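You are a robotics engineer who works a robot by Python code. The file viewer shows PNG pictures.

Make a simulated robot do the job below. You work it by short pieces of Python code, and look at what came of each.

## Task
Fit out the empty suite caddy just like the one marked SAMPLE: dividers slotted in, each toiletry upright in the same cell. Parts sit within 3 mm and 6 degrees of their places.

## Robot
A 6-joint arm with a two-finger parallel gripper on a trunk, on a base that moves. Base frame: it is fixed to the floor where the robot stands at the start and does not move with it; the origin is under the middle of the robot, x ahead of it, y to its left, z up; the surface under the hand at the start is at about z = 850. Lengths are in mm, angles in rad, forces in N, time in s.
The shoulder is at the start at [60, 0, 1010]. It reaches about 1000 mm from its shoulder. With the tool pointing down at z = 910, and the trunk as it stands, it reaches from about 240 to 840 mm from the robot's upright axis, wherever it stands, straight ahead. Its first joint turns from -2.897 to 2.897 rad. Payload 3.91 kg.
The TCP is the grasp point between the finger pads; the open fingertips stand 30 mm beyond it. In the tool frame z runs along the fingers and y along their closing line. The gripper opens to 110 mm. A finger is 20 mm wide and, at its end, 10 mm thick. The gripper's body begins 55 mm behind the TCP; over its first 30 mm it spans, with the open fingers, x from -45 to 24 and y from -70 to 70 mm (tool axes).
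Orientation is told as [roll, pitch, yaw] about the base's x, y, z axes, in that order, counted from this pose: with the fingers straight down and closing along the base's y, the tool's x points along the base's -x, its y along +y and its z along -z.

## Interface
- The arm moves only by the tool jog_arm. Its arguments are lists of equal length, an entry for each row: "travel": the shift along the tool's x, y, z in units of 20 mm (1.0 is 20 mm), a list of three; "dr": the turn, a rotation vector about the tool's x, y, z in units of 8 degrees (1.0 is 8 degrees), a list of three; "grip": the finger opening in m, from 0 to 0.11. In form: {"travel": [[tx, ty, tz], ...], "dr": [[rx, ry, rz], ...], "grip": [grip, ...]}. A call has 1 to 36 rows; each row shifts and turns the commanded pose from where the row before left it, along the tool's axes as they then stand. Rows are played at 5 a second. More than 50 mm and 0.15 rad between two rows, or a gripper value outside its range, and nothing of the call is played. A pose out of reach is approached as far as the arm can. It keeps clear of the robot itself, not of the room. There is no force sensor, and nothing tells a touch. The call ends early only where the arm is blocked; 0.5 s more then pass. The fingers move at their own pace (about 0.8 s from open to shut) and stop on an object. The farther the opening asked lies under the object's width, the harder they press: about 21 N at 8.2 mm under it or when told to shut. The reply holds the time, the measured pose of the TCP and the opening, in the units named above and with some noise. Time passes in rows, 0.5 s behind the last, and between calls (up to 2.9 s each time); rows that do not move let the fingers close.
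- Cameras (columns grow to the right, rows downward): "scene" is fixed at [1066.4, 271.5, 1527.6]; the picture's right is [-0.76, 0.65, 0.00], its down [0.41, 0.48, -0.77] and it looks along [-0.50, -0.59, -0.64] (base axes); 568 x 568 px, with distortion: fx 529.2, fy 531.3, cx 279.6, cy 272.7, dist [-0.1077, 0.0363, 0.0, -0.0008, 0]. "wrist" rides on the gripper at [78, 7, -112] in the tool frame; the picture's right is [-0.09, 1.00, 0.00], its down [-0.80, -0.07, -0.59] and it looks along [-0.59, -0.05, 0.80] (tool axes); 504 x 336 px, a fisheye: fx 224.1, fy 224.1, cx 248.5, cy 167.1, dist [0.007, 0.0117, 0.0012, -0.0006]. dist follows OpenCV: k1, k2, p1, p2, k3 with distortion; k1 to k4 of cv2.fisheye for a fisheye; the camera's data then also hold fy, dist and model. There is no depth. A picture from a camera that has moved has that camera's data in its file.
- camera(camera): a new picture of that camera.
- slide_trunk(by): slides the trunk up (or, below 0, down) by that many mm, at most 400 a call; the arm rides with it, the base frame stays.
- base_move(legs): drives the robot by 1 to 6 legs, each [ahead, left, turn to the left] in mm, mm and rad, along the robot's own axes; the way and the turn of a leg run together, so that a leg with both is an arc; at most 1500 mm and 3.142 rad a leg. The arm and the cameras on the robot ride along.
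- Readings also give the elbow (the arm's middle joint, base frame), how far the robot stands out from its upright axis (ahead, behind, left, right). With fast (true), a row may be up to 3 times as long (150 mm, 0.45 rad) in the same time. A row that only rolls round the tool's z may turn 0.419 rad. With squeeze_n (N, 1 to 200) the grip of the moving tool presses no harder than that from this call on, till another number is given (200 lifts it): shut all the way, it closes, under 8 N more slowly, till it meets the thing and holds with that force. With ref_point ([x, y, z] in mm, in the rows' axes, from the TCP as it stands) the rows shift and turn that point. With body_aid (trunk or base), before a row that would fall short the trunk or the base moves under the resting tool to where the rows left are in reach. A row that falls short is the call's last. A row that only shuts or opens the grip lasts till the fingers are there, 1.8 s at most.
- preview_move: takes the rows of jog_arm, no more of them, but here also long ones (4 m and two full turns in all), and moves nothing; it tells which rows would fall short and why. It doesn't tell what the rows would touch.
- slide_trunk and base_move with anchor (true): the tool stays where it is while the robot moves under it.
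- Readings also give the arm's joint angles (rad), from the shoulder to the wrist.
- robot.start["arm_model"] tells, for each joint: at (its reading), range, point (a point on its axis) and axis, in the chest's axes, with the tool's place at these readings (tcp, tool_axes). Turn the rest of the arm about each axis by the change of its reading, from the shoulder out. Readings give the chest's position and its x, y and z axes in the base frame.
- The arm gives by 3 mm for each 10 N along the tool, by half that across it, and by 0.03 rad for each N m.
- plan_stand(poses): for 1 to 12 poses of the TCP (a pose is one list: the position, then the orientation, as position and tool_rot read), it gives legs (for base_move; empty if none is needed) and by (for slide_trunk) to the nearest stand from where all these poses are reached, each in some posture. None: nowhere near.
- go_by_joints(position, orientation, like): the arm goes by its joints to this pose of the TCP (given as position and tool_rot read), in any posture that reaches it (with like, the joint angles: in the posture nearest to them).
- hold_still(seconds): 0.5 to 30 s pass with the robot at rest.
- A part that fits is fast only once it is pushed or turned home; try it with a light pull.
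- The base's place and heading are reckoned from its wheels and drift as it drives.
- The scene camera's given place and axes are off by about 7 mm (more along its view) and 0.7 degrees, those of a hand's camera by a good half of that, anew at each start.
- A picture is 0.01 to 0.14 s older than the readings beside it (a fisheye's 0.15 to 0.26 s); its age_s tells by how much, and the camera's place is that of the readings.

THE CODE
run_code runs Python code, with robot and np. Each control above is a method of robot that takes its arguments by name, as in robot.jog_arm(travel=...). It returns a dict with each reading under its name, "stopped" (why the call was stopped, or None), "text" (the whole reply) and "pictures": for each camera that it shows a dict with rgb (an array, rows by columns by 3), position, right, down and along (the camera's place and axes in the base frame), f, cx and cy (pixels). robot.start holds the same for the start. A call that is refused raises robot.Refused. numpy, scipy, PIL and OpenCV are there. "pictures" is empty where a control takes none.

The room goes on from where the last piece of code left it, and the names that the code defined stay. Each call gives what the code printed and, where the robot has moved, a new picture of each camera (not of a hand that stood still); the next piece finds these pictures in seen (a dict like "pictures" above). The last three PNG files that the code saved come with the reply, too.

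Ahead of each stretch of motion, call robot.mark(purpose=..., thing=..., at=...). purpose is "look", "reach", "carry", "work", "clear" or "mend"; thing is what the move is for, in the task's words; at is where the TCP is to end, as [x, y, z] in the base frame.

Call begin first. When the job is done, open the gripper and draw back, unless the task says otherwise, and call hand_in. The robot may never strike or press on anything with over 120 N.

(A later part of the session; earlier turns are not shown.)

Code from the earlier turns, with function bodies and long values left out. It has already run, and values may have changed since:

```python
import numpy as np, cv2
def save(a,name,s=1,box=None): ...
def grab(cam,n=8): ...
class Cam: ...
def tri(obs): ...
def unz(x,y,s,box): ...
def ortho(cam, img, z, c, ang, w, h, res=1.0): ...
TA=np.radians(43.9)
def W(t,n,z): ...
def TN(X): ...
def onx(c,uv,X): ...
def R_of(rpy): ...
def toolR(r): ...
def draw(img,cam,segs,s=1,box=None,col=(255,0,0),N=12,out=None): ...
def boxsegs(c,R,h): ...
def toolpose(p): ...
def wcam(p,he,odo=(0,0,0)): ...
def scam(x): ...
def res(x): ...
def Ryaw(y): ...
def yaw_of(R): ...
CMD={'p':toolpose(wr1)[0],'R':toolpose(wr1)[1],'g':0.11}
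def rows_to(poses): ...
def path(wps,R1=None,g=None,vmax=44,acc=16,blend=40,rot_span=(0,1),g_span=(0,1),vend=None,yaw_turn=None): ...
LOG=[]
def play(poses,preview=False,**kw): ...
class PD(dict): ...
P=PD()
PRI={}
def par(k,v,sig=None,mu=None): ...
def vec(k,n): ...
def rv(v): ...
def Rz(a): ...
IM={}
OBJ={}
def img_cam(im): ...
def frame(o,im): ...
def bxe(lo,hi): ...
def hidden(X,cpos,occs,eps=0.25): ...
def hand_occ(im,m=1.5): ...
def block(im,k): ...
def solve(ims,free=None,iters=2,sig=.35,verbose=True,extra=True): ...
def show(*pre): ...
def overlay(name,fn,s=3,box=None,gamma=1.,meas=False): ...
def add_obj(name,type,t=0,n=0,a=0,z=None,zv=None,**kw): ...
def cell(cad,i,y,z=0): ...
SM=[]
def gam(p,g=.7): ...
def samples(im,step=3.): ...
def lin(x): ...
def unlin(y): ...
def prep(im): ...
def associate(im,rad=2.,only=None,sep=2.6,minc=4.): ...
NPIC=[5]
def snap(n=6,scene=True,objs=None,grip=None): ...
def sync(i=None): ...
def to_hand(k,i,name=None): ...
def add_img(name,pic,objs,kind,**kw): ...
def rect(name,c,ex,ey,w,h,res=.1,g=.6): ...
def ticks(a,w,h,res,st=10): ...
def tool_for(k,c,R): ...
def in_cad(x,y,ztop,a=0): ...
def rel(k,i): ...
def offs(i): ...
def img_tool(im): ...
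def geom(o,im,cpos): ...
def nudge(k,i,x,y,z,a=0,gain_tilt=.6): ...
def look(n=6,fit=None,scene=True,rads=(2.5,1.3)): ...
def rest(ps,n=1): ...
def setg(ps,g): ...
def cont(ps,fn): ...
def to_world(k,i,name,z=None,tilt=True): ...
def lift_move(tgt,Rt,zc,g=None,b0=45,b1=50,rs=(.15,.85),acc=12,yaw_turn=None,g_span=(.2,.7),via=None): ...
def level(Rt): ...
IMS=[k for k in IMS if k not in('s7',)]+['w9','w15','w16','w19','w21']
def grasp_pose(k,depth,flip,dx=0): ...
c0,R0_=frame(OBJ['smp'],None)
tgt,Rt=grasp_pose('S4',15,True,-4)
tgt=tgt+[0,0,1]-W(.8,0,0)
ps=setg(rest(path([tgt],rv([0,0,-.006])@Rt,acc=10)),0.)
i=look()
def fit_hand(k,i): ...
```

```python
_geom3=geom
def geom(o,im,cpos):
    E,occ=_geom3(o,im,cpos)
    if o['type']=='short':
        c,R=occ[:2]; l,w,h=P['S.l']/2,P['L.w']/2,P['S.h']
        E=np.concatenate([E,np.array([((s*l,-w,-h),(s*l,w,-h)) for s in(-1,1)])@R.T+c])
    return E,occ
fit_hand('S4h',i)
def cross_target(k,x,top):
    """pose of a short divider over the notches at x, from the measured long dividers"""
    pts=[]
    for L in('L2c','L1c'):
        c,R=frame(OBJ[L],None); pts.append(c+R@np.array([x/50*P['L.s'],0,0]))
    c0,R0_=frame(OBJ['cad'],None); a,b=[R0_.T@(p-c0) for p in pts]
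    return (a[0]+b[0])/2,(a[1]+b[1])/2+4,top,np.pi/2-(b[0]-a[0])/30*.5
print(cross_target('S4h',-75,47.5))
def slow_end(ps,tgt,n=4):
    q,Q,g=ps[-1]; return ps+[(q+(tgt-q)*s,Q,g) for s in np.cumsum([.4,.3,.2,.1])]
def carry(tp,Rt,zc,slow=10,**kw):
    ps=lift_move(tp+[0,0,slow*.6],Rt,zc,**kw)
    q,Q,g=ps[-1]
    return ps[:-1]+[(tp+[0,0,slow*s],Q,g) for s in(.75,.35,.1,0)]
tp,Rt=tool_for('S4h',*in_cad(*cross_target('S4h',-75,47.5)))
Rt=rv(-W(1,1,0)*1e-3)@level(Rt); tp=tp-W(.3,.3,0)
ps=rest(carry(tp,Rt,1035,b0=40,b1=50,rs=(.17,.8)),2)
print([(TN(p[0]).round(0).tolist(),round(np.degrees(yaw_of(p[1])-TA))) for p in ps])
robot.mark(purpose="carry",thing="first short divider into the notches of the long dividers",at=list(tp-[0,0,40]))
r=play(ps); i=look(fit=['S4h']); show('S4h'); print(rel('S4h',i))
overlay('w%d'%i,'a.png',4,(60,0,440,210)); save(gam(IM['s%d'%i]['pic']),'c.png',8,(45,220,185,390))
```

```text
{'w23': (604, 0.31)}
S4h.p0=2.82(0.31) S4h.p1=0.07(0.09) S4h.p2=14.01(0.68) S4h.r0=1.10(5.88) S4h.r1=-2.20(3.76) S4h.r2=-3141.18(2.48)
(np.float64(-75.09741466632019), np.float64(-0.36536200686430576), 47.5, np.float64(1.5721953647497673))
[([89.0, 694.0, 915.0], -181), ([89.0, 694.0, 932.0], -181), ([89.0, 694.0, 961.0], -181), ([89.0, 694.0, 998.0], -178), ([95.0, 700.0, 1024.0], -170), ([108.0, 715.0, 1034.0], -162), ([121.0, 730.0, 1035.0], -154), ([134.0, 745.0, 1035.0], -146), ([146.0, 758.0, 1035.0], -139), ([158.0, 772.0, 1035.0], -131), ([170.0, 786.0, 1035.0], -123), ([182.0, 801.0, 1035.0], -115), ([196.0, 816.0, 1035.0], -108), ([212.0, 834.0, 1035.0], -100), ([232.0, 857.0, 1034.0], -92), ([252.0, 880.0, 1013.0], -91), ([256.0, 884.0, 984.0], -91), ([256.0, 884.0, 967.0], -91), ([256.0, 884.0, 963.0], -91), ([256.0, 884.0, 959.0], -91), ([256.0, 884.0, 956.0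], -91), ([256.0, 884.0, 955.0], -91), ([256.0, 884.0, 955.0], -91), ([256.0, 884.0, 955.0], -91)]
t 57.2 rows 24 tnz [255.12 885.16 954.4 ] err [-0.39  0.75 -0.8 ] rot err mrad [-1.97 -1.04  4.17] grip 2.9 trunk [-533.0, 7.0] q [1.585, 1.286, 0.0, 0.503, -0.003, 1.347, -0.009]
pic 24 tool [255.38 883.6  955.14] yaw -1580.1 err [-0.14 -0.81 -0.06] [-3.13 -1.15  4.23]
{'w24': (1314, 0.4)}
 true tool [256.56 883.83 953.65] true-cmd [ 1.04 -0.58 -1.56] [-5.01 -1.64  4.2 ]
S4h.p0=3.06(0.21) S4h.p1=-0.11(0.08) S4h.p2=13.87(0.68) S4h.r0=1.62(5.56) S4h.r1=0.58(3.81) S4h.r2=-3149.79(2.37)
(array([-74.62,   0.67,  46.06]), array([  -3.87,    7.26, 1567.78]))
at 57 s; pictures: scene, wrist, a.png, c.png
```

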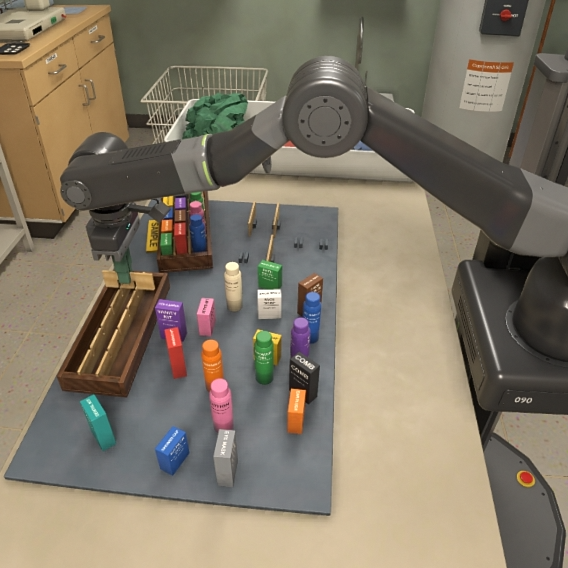

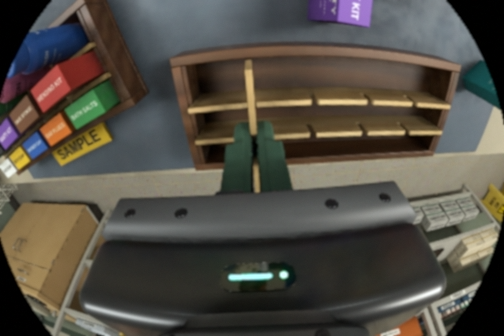

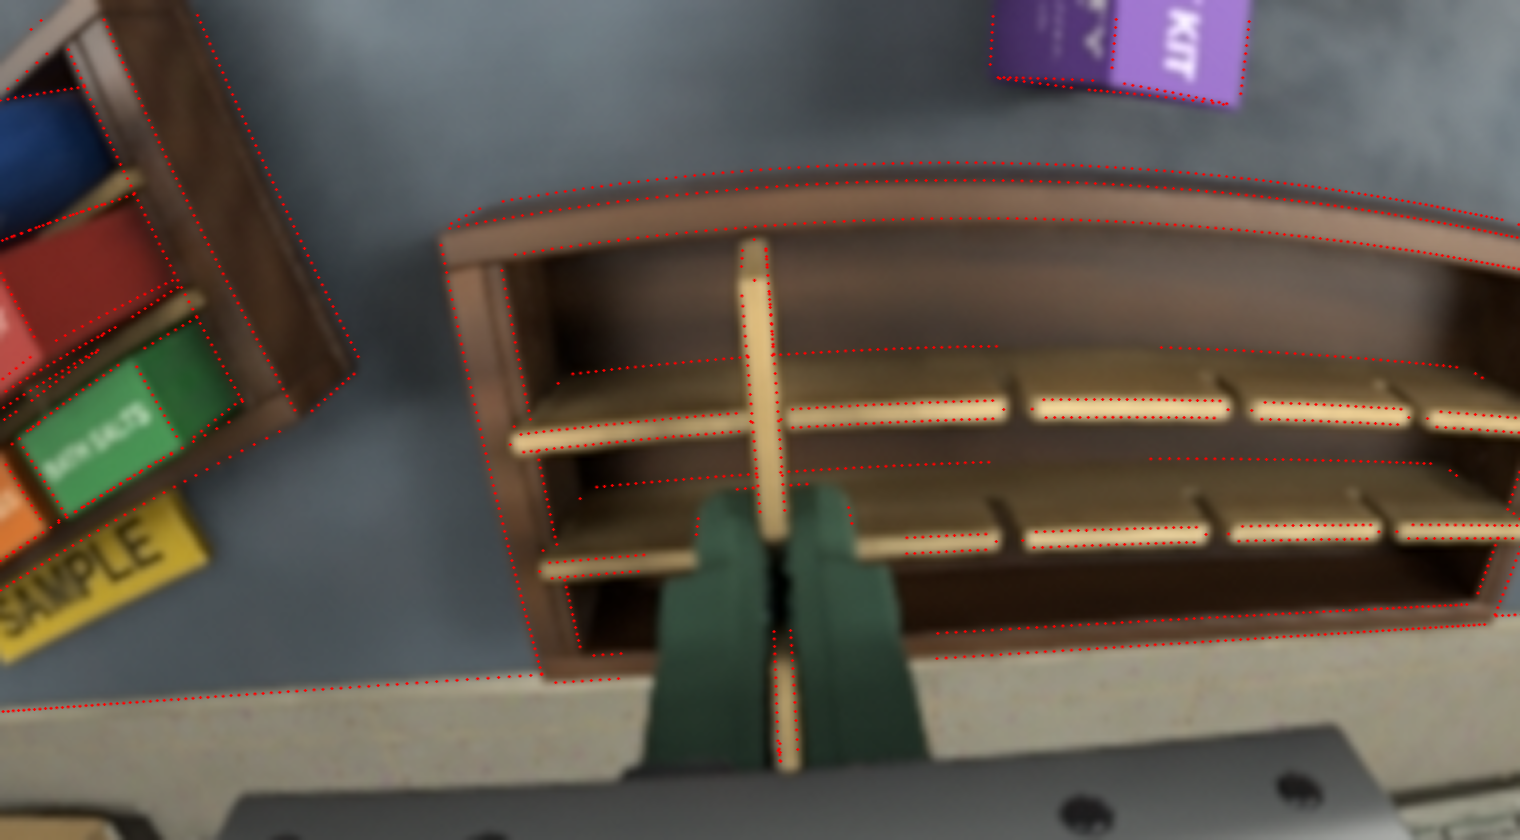

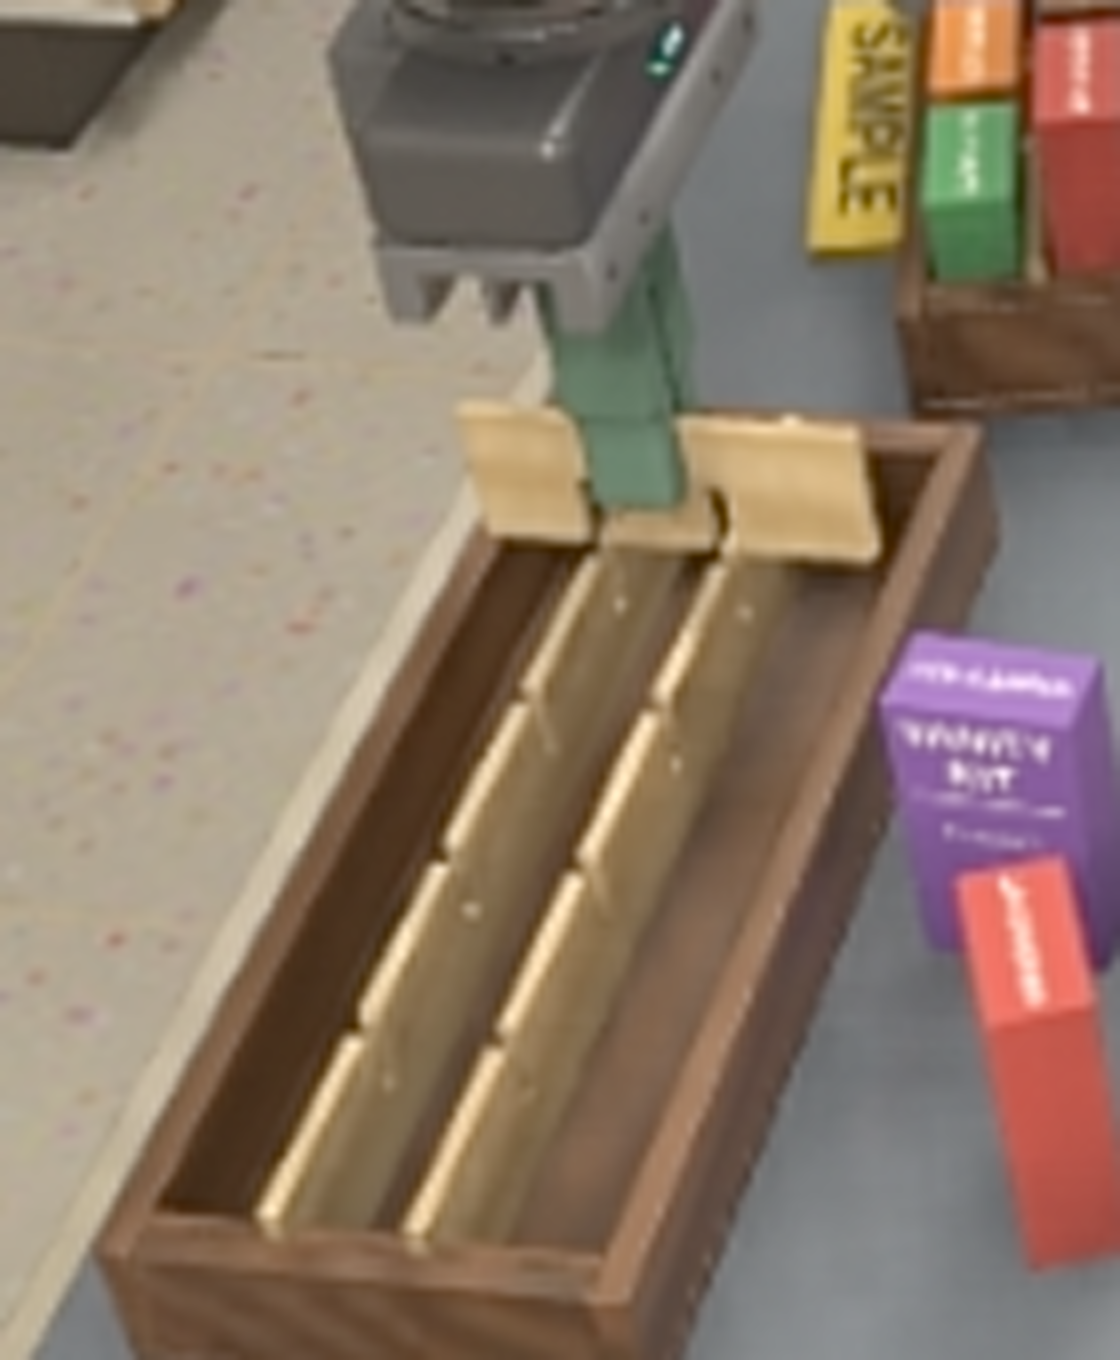

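```python
IM['s24']['objs']=['S4h','F','cad','L1c','L2c','purple','red','teal','mat']
m=np.ones((568,568),np.uint8); m[:262,:140]=0; IM['s24']['mask']=m
IMS+=['w23','w24','s24']
for rad in(1.8,1.2):
    for n in IMS: associate(IM[n],rad)
    solve(IMS,verbose=rad<1.3)
show('sc.','he.','zm','L.','S.','C.','cad','L1c','L2c','S4h','w23','w24'); print(rel('L1c',21),rel('L2c',21)); print(rel('S4h',24),cross_target('S4h',-75,47.5))
def resid(name,k):
    im=IM[name]; s=im['S'][k]; r_=block(im,k)
    return {int(e):(int((s['ei']==e).sum()),round(float(np.median(r_[s['ei']==e])),2)) for e in np.unique(s['ei'])}
for k in('cad','L1c','L2c','S4h','F'): print(k,resid('w24',k))
overlay('w24','a.png',8,(160,40,350,200)); overlay('s24','c.png',14,(90,255,175,330))
```

```text
{'s4': (1399, 0.24), 's0': (25, 0.51), 's1': (14, 0.24), 'w0': (436, 0.32), 'w1': (476, 0.31), 'w2': (889, 0.19), 'w3': (887, 0.2), 'w4': (888, 0.2), 'w5': (874, 0.17), 'w6': (832, 0.13), 'w7': (764, 0.23), 'w8': (697, 0.24), 's8': (611, 0.19), 'w9': (697, 0.24), 'w15': (533, 0.25), 'w16': (893, 0.27), 'w19': (854, 0.24), 'w21': (866, 0.19), 'w22': (731, 0.17), 'w23': (617, 0.25), 'w24': (1308, 0.25), 's24': (671, 0.21)}
sc.p0=10.91(0.91) sc.r0=7.88(0.82) sc.p1=-3.16(1.07) sc.r1=17.48(1.00) sc.p2=4.98(1.02) sc.r2=2.30(0.56) sc.f=-3.27(1.43) sc.cx=-0.18(0.37) sc.cy=0.11(0.39) sc.b=0.14(0.04)
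he.p0=-2.33(0.15) he.r0=-6.27(0.87) he.p1=-5.06(0.09) he.r1=4.71(1.05) he.p2=0.02(0.35) he.r2=-1.59(0.58) he.f=0.46(0.50) he.cx=-0.09(0.23) he.cy=0.26(0.19) he.b=-0.19(0.04)
zm=857.42(0.39)
L.l=253.11(0.37) L.w=3.90(0.02) L.h=35.79(0.17) L.s=50.21(0.06) L.g=6.00(0.06) L.d=18.00(0.00) L.z=35.58(0.29) L.l2=243.95(1.20) L.ht=22.00(0.00)
S.l=92.60(0.15) S.h=36.17(0.23) S.z=36.19(0.16)
C.l=269.26(0.23) C.w=109.74(0.08) C.h=37.20(0.10) C.e=11.25(0.08) C.s=7.42(0.04) C.f=7.68(0.11)
cad.t=330.53(0.25) cad.n=882.67(0.23) cad.a=-15.21(0.84)
L1c.t=331.21(0.26) L1c.n=872.14(0.22) L1c.a=-15.70(0.87) L1c.z=900.89(0.39) L1c.rx=-1.53(2.21) L1c.ry=0.17(0.88)
L2c.t=330.80(0.26) L2c.n=902.28(0.23) L2c.a=-15.65(0.91) L2c.z=899.46(0.65) L2c.rx=-7.94(5.52) L2c.ry=0.07(0.89)
S4h.p0=3.03(0.21) S4h.p1=0.05(0.07) S4h.p2=14.42(0.56) S4h.r0=2.09(5.10) S4h.r1=-0.70(3.08) S4h.r2=-3143.62(2.03)
w23.p0=0.87(0.25) w23.r0=1.10(0.92) w23.p1=0.14(0.25) w23.r1=-0.54(1.02) w23.p2=-0.61(0.21) w23.r2=0.56(0.69) w23.g=-0.13(0.14)
w24.p0=0.68(0.22) w24.r0=-2.03(0.90) w24.p1=0.44(0.25) w24.r1=0.21(0.79) w24.p2=-1.13(0.20) w24.r2=-0.02(0.56) w24.g=-0.18(0.14)
(array([ 0.52, 10.54,  6.27]), array([-1.53,  0.17, -0.49])) (array([  0.57, -19.61,   6.27]), array([-7.94,  0.07, -0.44]))
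(array([-74.35,   0.73,  44.96]), array([  -2.18,    8.57, 1574.61])) (np.float64(-74.77160375600351), np.float64(-0.5005942348728976), 47.5, np.float64(1.5715717866246386))
cad {2: (32, -0.14), 3: (1, -0.11), 5: (55, -0.01), 7: (84, 0.2), 9: (85, 0.55), 10: (30, 0.23), 11: (2, 0.02), 12: (52, 0.42), 13: (88, 0.18), 14: (26, 0.19), 15: (22, -0.07)}
L1c {0: (18, -0.02), 1: (19, -0.07), 2: (1, 0.06), 3: (1, -0.6), 4: (17, -0.0), 5: (17, -0.0), 7: (1, 0.06), 8: (15, 0.01), 9: (15, -0.01), 10: (1, -0.75), 11: (1, 0.33), 12: (12, -0.01), 13: (12, 0.01), 14: (1, -0.43), 15: (1, 0.46), 16: (9, -0.03), 17: (10, 0.01), 18: (1, -0.36), 19: (1, -0.04), 26: (3, -0.28), 27: (17, 0.44), 30: (1, 1.42)}
L2c {0: (8, 0.02), 1: (8, -0.11), 2: (1, 0.07), 4: (7, 0.11), 5: (8, -0.05), 7: (1, -0.31), 8: (14, -0.01), 9: (14, -0.03), 10: (1, -0.75), 11: (1, 0.26), 12: (11, -0.0), 13: (11, 0.12), 14: (1, -0.54), 15: (1, 0.45), 16: (9, 0.03), 17: (9, 0.04), 18: (1, -0.25), 19: (1, -0.17), 26: (4, -0.33), 27: (7, -0.17), 28: (1, -0.91), 31: (1, -0.19)}
S4h {0: (15, -0.09), 1: (18, -0.04), 3: (1, -0.1), 5: (9, -0.12), 7: (2, -0.45), 10: (1, 0.76), 11: (2, 0.09), 13: (1, 0.2)}
F {3: (6, -0.04), 4: (2, -0.02), 5: (2, -0.06), 9: (9, -0.13), 10: (2, 0.03), 11: (2, 0.57)}
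at 57 s; pictures: a.png, c.png
```

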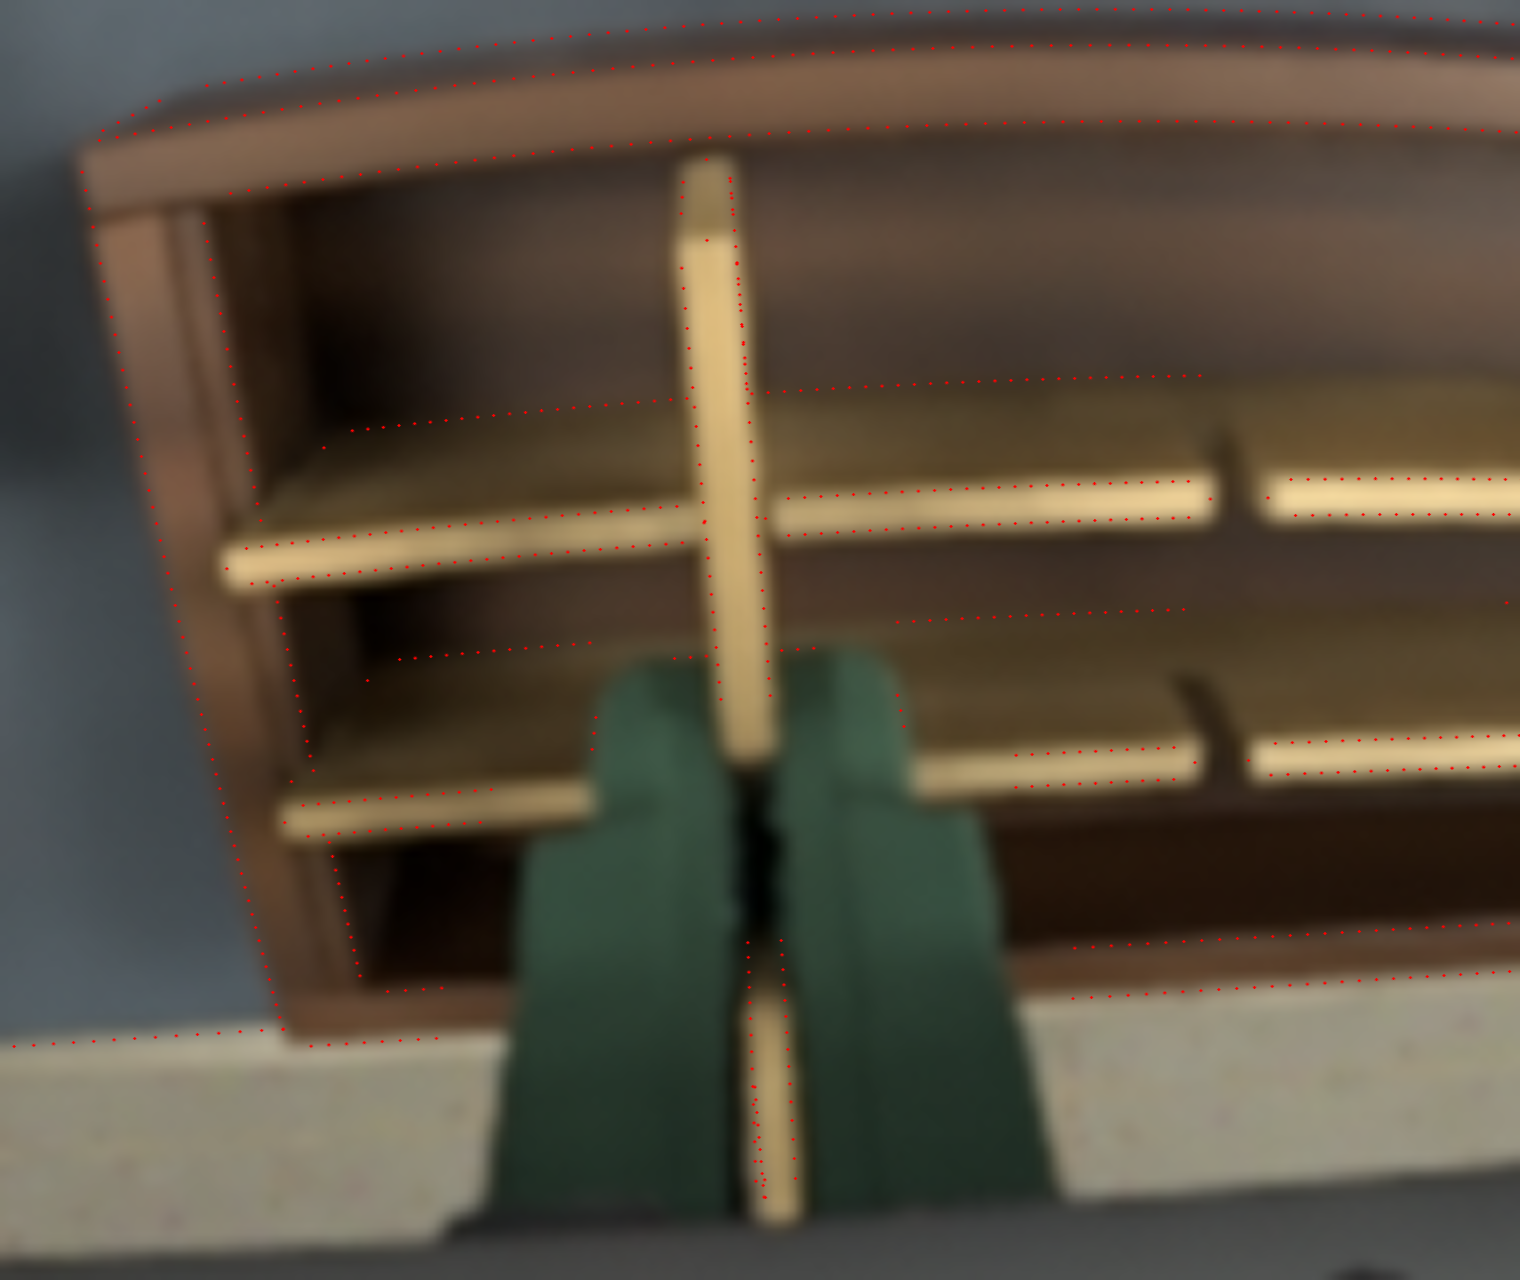

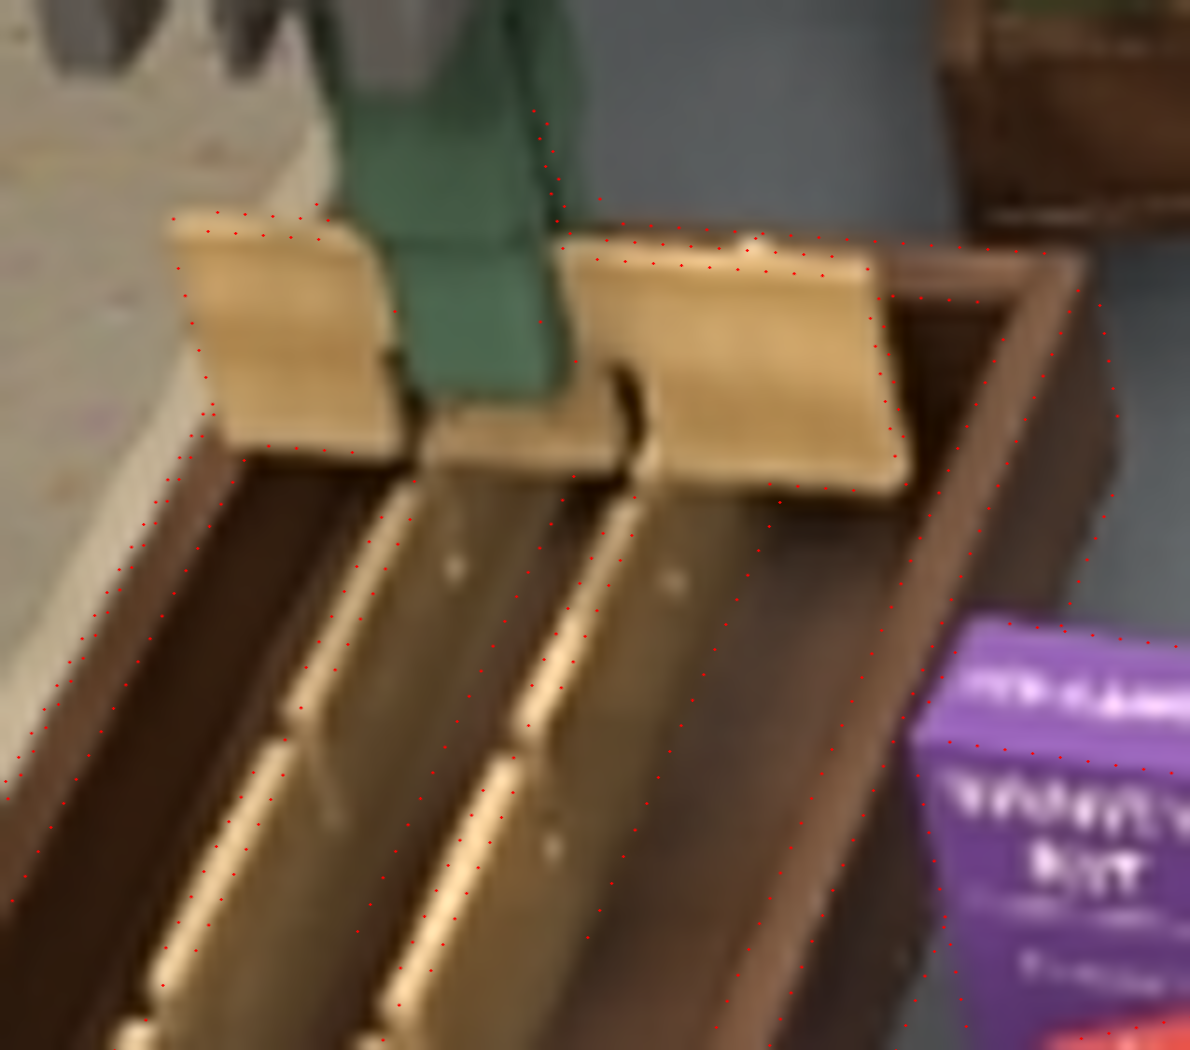

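```python
def relmid(k,i,h=18):
    c,R=frame(OBJ[k],IM['w%d'%i]); c0,R0_=frame(OBJ['cad'],None); Q=R0_.T@R
    return R0_.T@(c-c0)-h*Q[:,2], np.round(Q[:2,2]*1e3,1), round(np.arctan2(Q[1,0],Q[0,0])*1e3,1)
def cad_vec(v): return frame(OBJ['cad'],None)[1]@np.array(v,float)
print(relmid('S4h',24))
T=cross_target('S4h',-75,47.5); q,_,_=relmid('S4h',24)
tp=CMD['p']+cad_vec([(T[0]-q[0])*.3,(T[1]-q[1])*.7,0])
r=play(rest([(tp,CMD['R'],0.),(tp-[0,0,.5],CMD['R'],0.)],2)); i=look(); print(relmid('S4h',i),T)
```

```text
(array([-74.43,   0.61,  26.96]), array([4.1, 6.8]), np.float64(1574.6))
t 58.1 rows 4 tnz [255.21 885.79 953.5 ] err [-0.19  0.61 -1.2 ] rot err mrad [-1.97 -1.04  4.17] grip 2.9 trunk [-533.0, 7.0] q [1.585, 1.29, 0.0, 0.499, -0.003, 1.349, -0.007]
pic 25 tool [256.   884.46 953.15] yaw -1578.6 err [ 0.6  -0.72 -1.56] [-0.7  -0.62  5.79]
{'w25': (1319, 0.24)}
 true tool [256.08 884.58 953.35] true-cmd [ 0.68 -0.61 -1.35] [-3.44 -2.67  4.22]
(array([-74.5 ,  -0.19,  26.3 ]), array([4. , 5.8]), np.float64(1574.6)) (np.float64(-74.77160375600351), np.float64(-0.5005942348728976), 47.5, np.float64(1.5715717866246386))
at 58 s; pictures: scene, wrist
```

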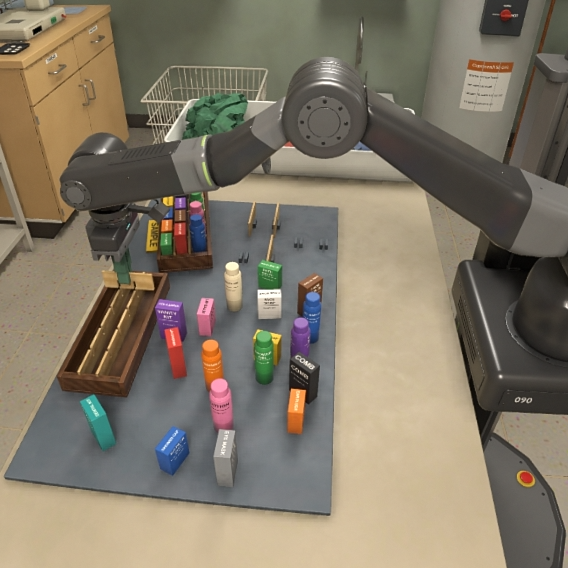

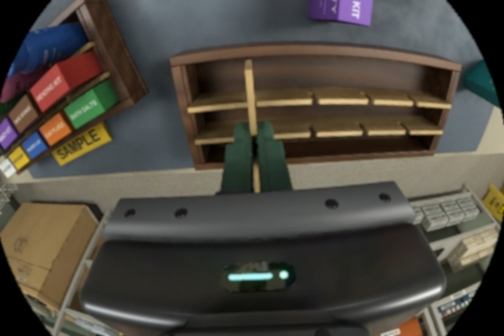

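```python
def descend(dz,dxy=(0,0),vmax=6,nrest=1):
    tp=CMD['p']+cad_vec([dxy[0],dxy[1],0]); return play(rest(path([tp+[0,0,-dz*.15],tp+[0,0,-dz]],None,acc=4,vmax=vmax,blend=1),nrest))
r=descend(17.5,(-.1,-.1),nrest=2); i=look(); q,_,_=relmid('S4h',i); print(relmid('S4h',i),T)
overlay('w%d'%i,'a.png',8,(160,40,350,200))
```

```text
t 59.6 rows 7 tnz [255.07 886.22 936.  ] err [-0.23  0.94 -1.2 ] rot err mrad [-1.96 -2.04  4.17] grip 2.9 trunk [-533.0, 7.0] q [1.585, 1.312, 0.0, 0.501, -0.003, 1.325, -0.007]
pic 26 tool [255.69 886.83 935.6 ] yaw -1581.9 err [ 0.4   1.55 -1.6 ] [-2.53 -2.07  2.48]
{'w26': (1337, 0.26)}
 true tool [255.55 885.25 936.09] true-cmd [ 0.25 -0.03 -1.11] [-2.77 -2.76  3.6 ]
(array([-75.03,  -0.84,   9.04]), array([4.1, 5.2]), np.float64(1574.0)) (np.float64(-74.77160375600351), np.float64(-0.5005942348728976), 47.5, np.float64(1.5715717866246386))
at 60 s; pictures: scene, wrist, a.png
```

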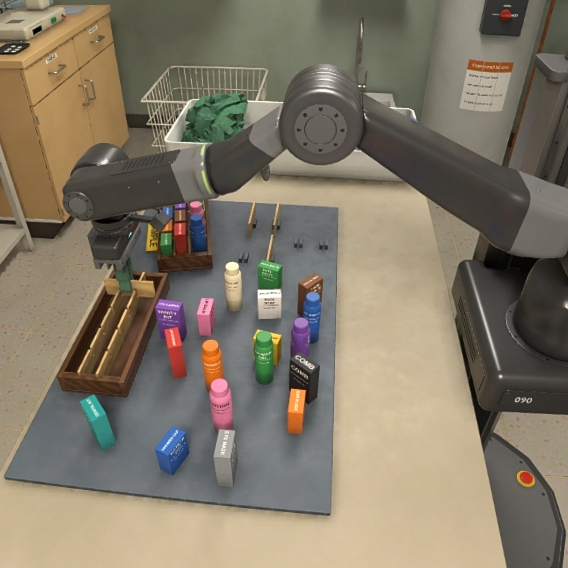

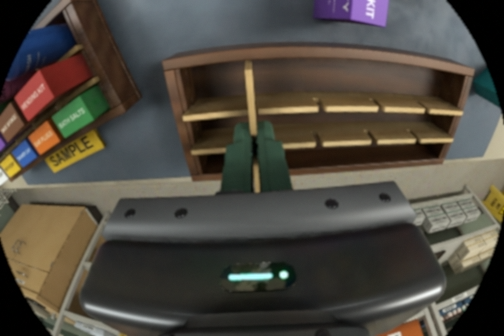

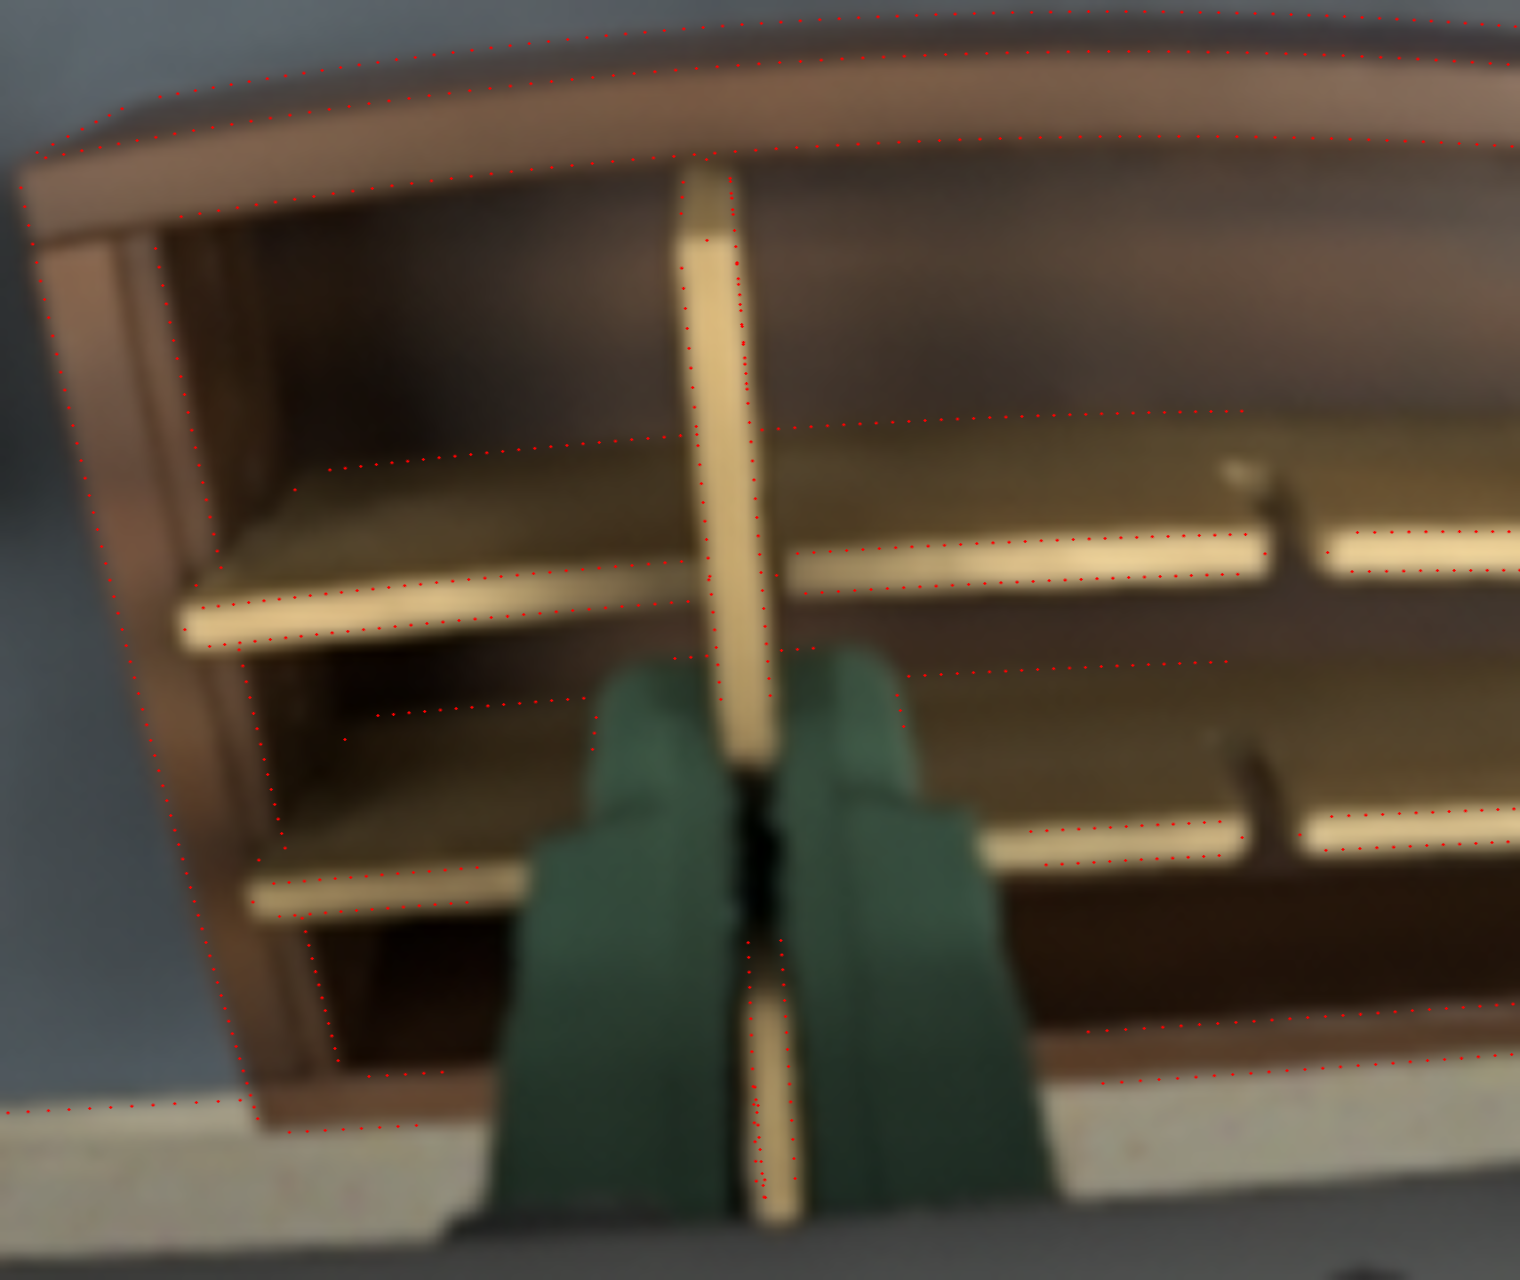

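```python
r=descend(8,(.3,.3),vmax=4,nrest=0)
lag=r['position'][2]-CMD['p'][2]
if lag<2.5:
    r=descend(15.3,vmax=6,nrest=1)
i=look(fit=['S4h']); print(relmid('S4h',i),T); show('S4h')
overlay('w%d'%i,'a.png',4,(60,0,440,210)); save(gam(IM['s%d'%i]['pic']),'c.png',8,(45,220,185,390))
```

```text
t 60.8 rows 4 tnz [255.43 886.57 929.3 ] err [-0.17  1.58  0.1 ] rot err mrad [-1.96 -2.04  4.17] grip 2.9 trunk [-533.0, 7.0] q [1.585, 1.321, 0.0, 0.504, -0.003, 1.312, -0.005]
t 62.1 rows 6 tnz [254.86 886.3  916.5 ] err [-0.74  1.31  2.6 ] rot err mrad [ 0.05 -3.01  4.17] grip 2.9 trunk [-533.0, 7.0] q [1.583, 1.339, 0.0, 0.504, -0.003, 1.297, -0.005]
pic 27 tool [255.1  885.04 916.13] yaw -1581.9 err [-0.51  0.06  2.23] [-0.37 -2.1   2.51]
{'w27': (1259, 0.36)}
 true tool [256.19 884.52 915.2 ] true-cmd [ 0.58 -0.47  1.29] [-2.93 -2.4   3.09]
(array([-74.38,   0.08, -11.4 ]), array([3.6, 4. ]), np.float64(1572.6)) (np.float64(-74.77160375600351), np.float64(-0.5005942348728976), 47.5, np.float64(1.5715717866246386))
S4h.p0=3.19(0.25) S4h.p1=0.05(0.09) S4h.p2=13.96(0.68) S4h.r0=0.01(5.99) S4h.r1=-0.37(3.93) S4h.r2=-3144.50(2.88)
at 62 s; pictures: scene, wrist, a.png, c.png
```

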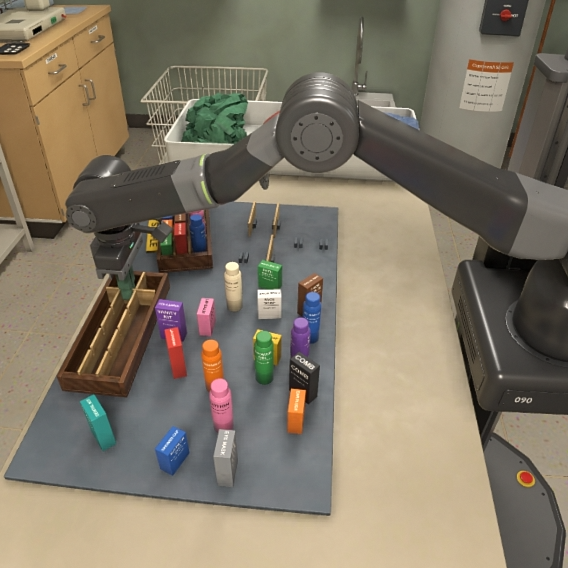

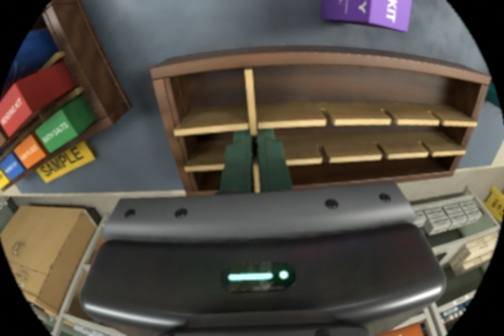

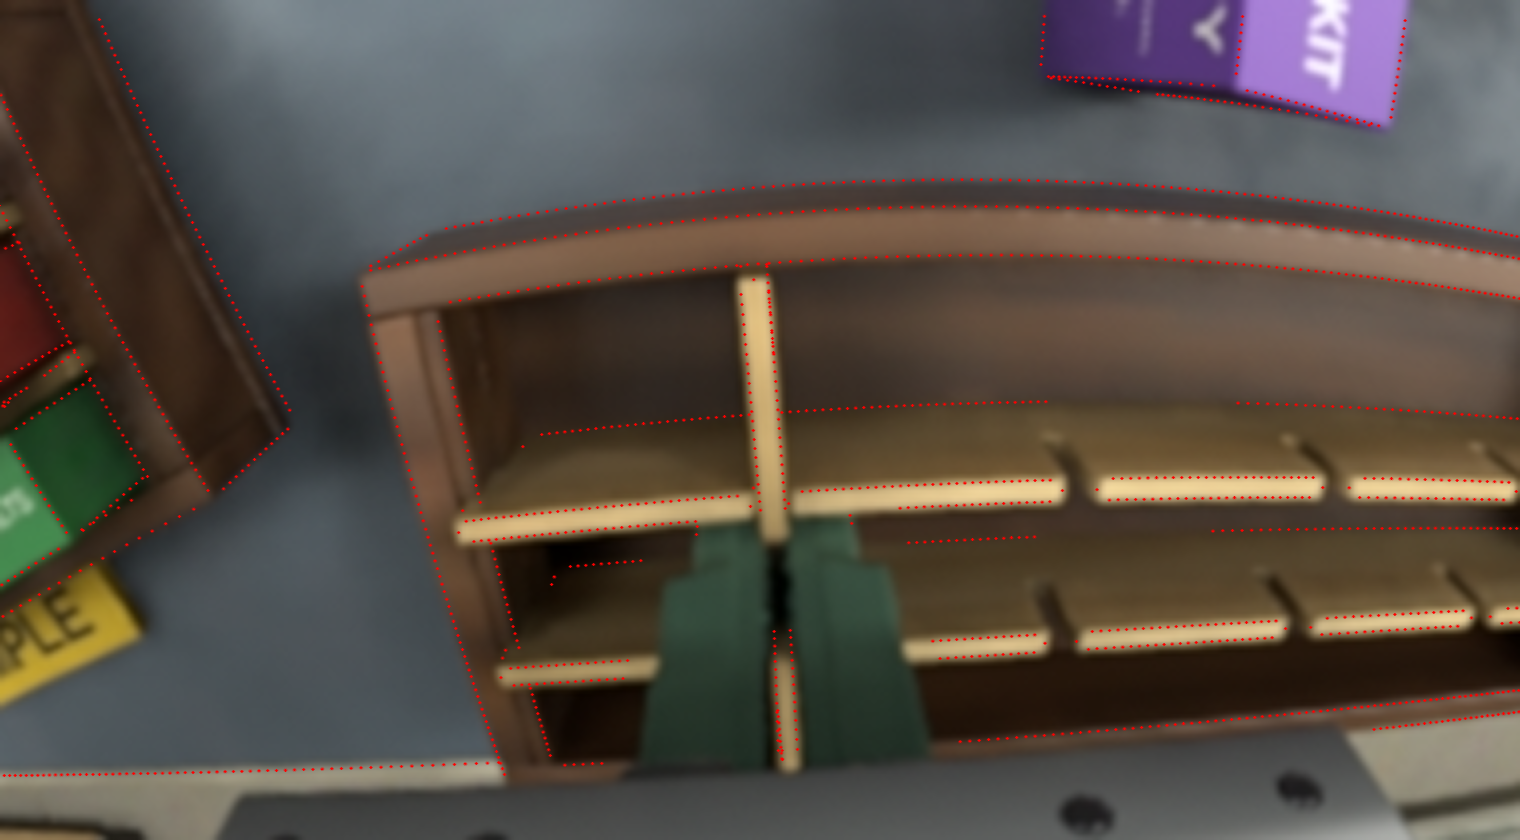

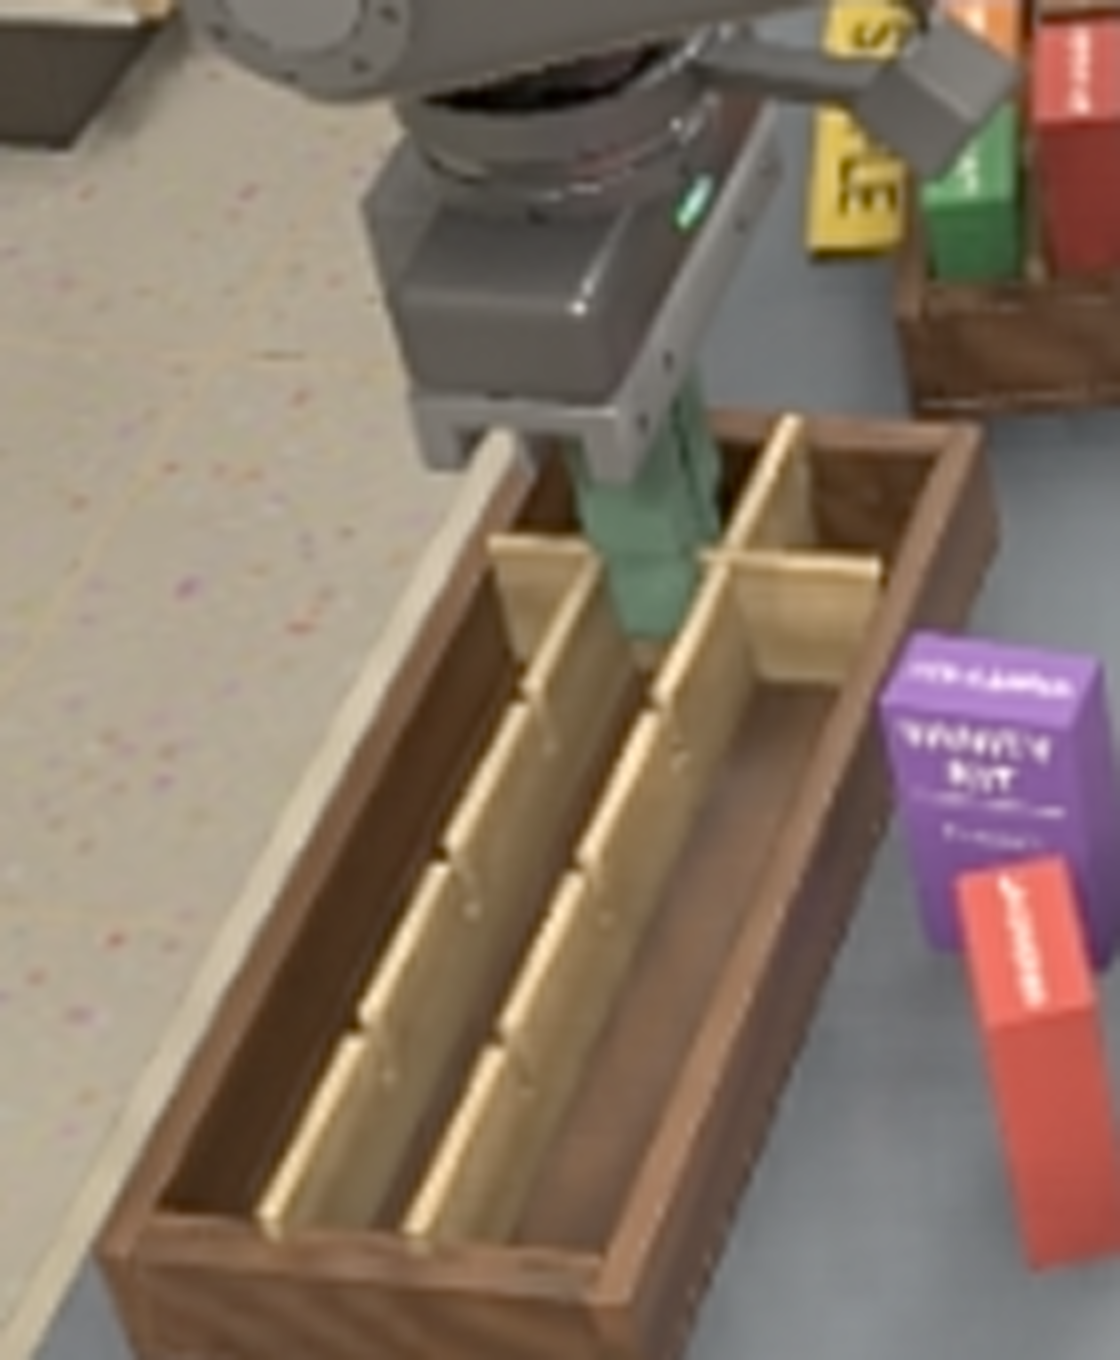

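```python
def release_div(k,name,thing):
    robot.mark(purpose="clear",thing=thing,at=list(CMD['p']))
    i0=NPIC[0]-1
    play([(CMD['p'],CMD['R'],0.02)])
    to_world(k,i0,name,z=['zm','C.f','L.h']); PRI[name+'.ry']=(0,2.)
    i=look(fit=[name,'L1c','L2c']); print([np.round(rel(q,i)[0],2) for q in(name,'L1c','L2c')]); return i
def pick_div(k,thing):
    tgt,Rt=grasp_pose(k,15,True,-4); tgt=tgt+[0,0,1.5]-W(1.2,.3,0)
    ps=setg(rest(lift_move(tgt,rv([0,0,-.005])@Rt,1012,b0=50,b1=60,rs=(.14,.8))),0.)
    robot.mark(purpose="reach",thing=thing,at=list(tgt))
    r=play(ps); i=look(); to_hand(k,i); fit_hand(k+'h',i); return i
def hover_div(k,x,thing):
    tp,Rt=tool_for(k,*in_cad(*cross_target(k,x,47.3)))
    Rt=rv(-W(-2,-1.5,3)*1e-3)@level(Rt); tp=tp-W(.4,-.1,-1)
    ps=rest(carry(tp,Rt,1035,b0=40,b1=50,rs=(.17,.8)),2)
    robot.mark(purpose="carry",thing=thing,at=list(tp-[0,0,41]))
    play(ps); i=look(fit=[k]); show(k); print(relmid(k,i),np.round(cross_target(k,x,47.3),2)); return i
release_div('S4h','S4c','first short divider')
i=pick_div('S3','second short divider'); overlay('w%d'%i,'b.png',4,(80,0,430,210))
if 2<LOG[-1][1]['gripper_width']<5:
    i=hover_div('S3h',-25,'second short divider into the notches of the long dividers')
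    overlay('w%d'%i,'a.png',4,(60,0,440,210)); save(gam(IM['s%d'%i]['pic']),'c.png',8,(45,220,185,390))
```

```text
t 62.9 rows 1 tnz [256.33 885.63 913.8 ] err [ 0.73  0.64 -0.1 ] rot err mrad [ 0.02 -1.01  6.17] grip 19.8 trunk [-533.0, 7.0] q [1.583, 1.34, 0.0, 0.504, -0.003, 1.295, -0.007]
pic 28 tool [255.2  883.65 913.37] yaw -1579.7 err [-0.4  -1.34 -0.54] [-0.97 -0.51  4.63]
{'w28': (1241, 0.27)}
 true tool [256.38 884.19 914.25] true-cmd [ 0.77 -0.8   0.34] [ 0.13 -3.13  5.11]
[array([-74.31,   0.17,   6.27]), array([ 0.5 , 10.77,  6.27]), array([  0.74, -19.27,   6.27])]
t 67.7 rows 21 tnz [ 88.5  638.49 910.  ] err [-0.91  0.19 -0.11] rot err mrad [0.   0.   4.94] grip 3.4 trunk [-533.0, 7.0] q [1.909, 0.965, 0.0, 1.384, -0.002, 0.791, 1.244]
pic 29 tool [ 86.95 638.2  909.41] yaw -3158.2 err [-2.46 -0.1  -0.7 ] [-0.63 -1.49  3.93]
{'w29': (364, 0.43)}
 true tool [ 89.43 638.91 908.83] true-cmd [ 0.02  0.61 -1.28] [-0.16 -2.05  4.6 ]
{'w29': (429, 0.32)}
S3h.p0=4.84(0.24) S3h.p1=-0.36(0.11) S3h.p2=15.28(0.68) S3h.r0=0.12(5.99) S3h.r1=-3.71(3.96) S3h.r2=-3141.83(3.54)
t 72.8 rows 25 tnz [305.81 887.86 957.9 ] err [-0.1   0.39 -0.3 ] rot err mrad [-1.   -1.49  1.53] grip 3.0 trunk [-533.0, 7.0] q [1.517, 1.285, 0.0, 0.501, -0.002, 1.358, 0.065]
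pic 30 tool [304.81 886.41 958.38] yaw -1585.9 err [-1.1  -1.07  0.18] [ 0.86 -1.53 -1.21]
{'w30': (1268, 0.22)}
 true tool [306.02 886.39 956.46] true-cmd [ 0.11 -1.09 -1.73] [-1.48 -4.48 -0.21]
S3h.p0=4.69(0.20) S3h.p1=0.10(0.13) S3h.p2=15.19(0.68) S3h.r0=1.37(5.53) S3h.r1=0.50(3.84) S3h.r2=-3143.98(3.97)
(array([-24.45,   0.6 ,  28.65]), array([2.7, 0.4]), np.float64(1569.5)) [-24.49  -0.24  47.3    1.57]
at 73 s; pictures: scene, wrist, b.png, a.png, c.png
```

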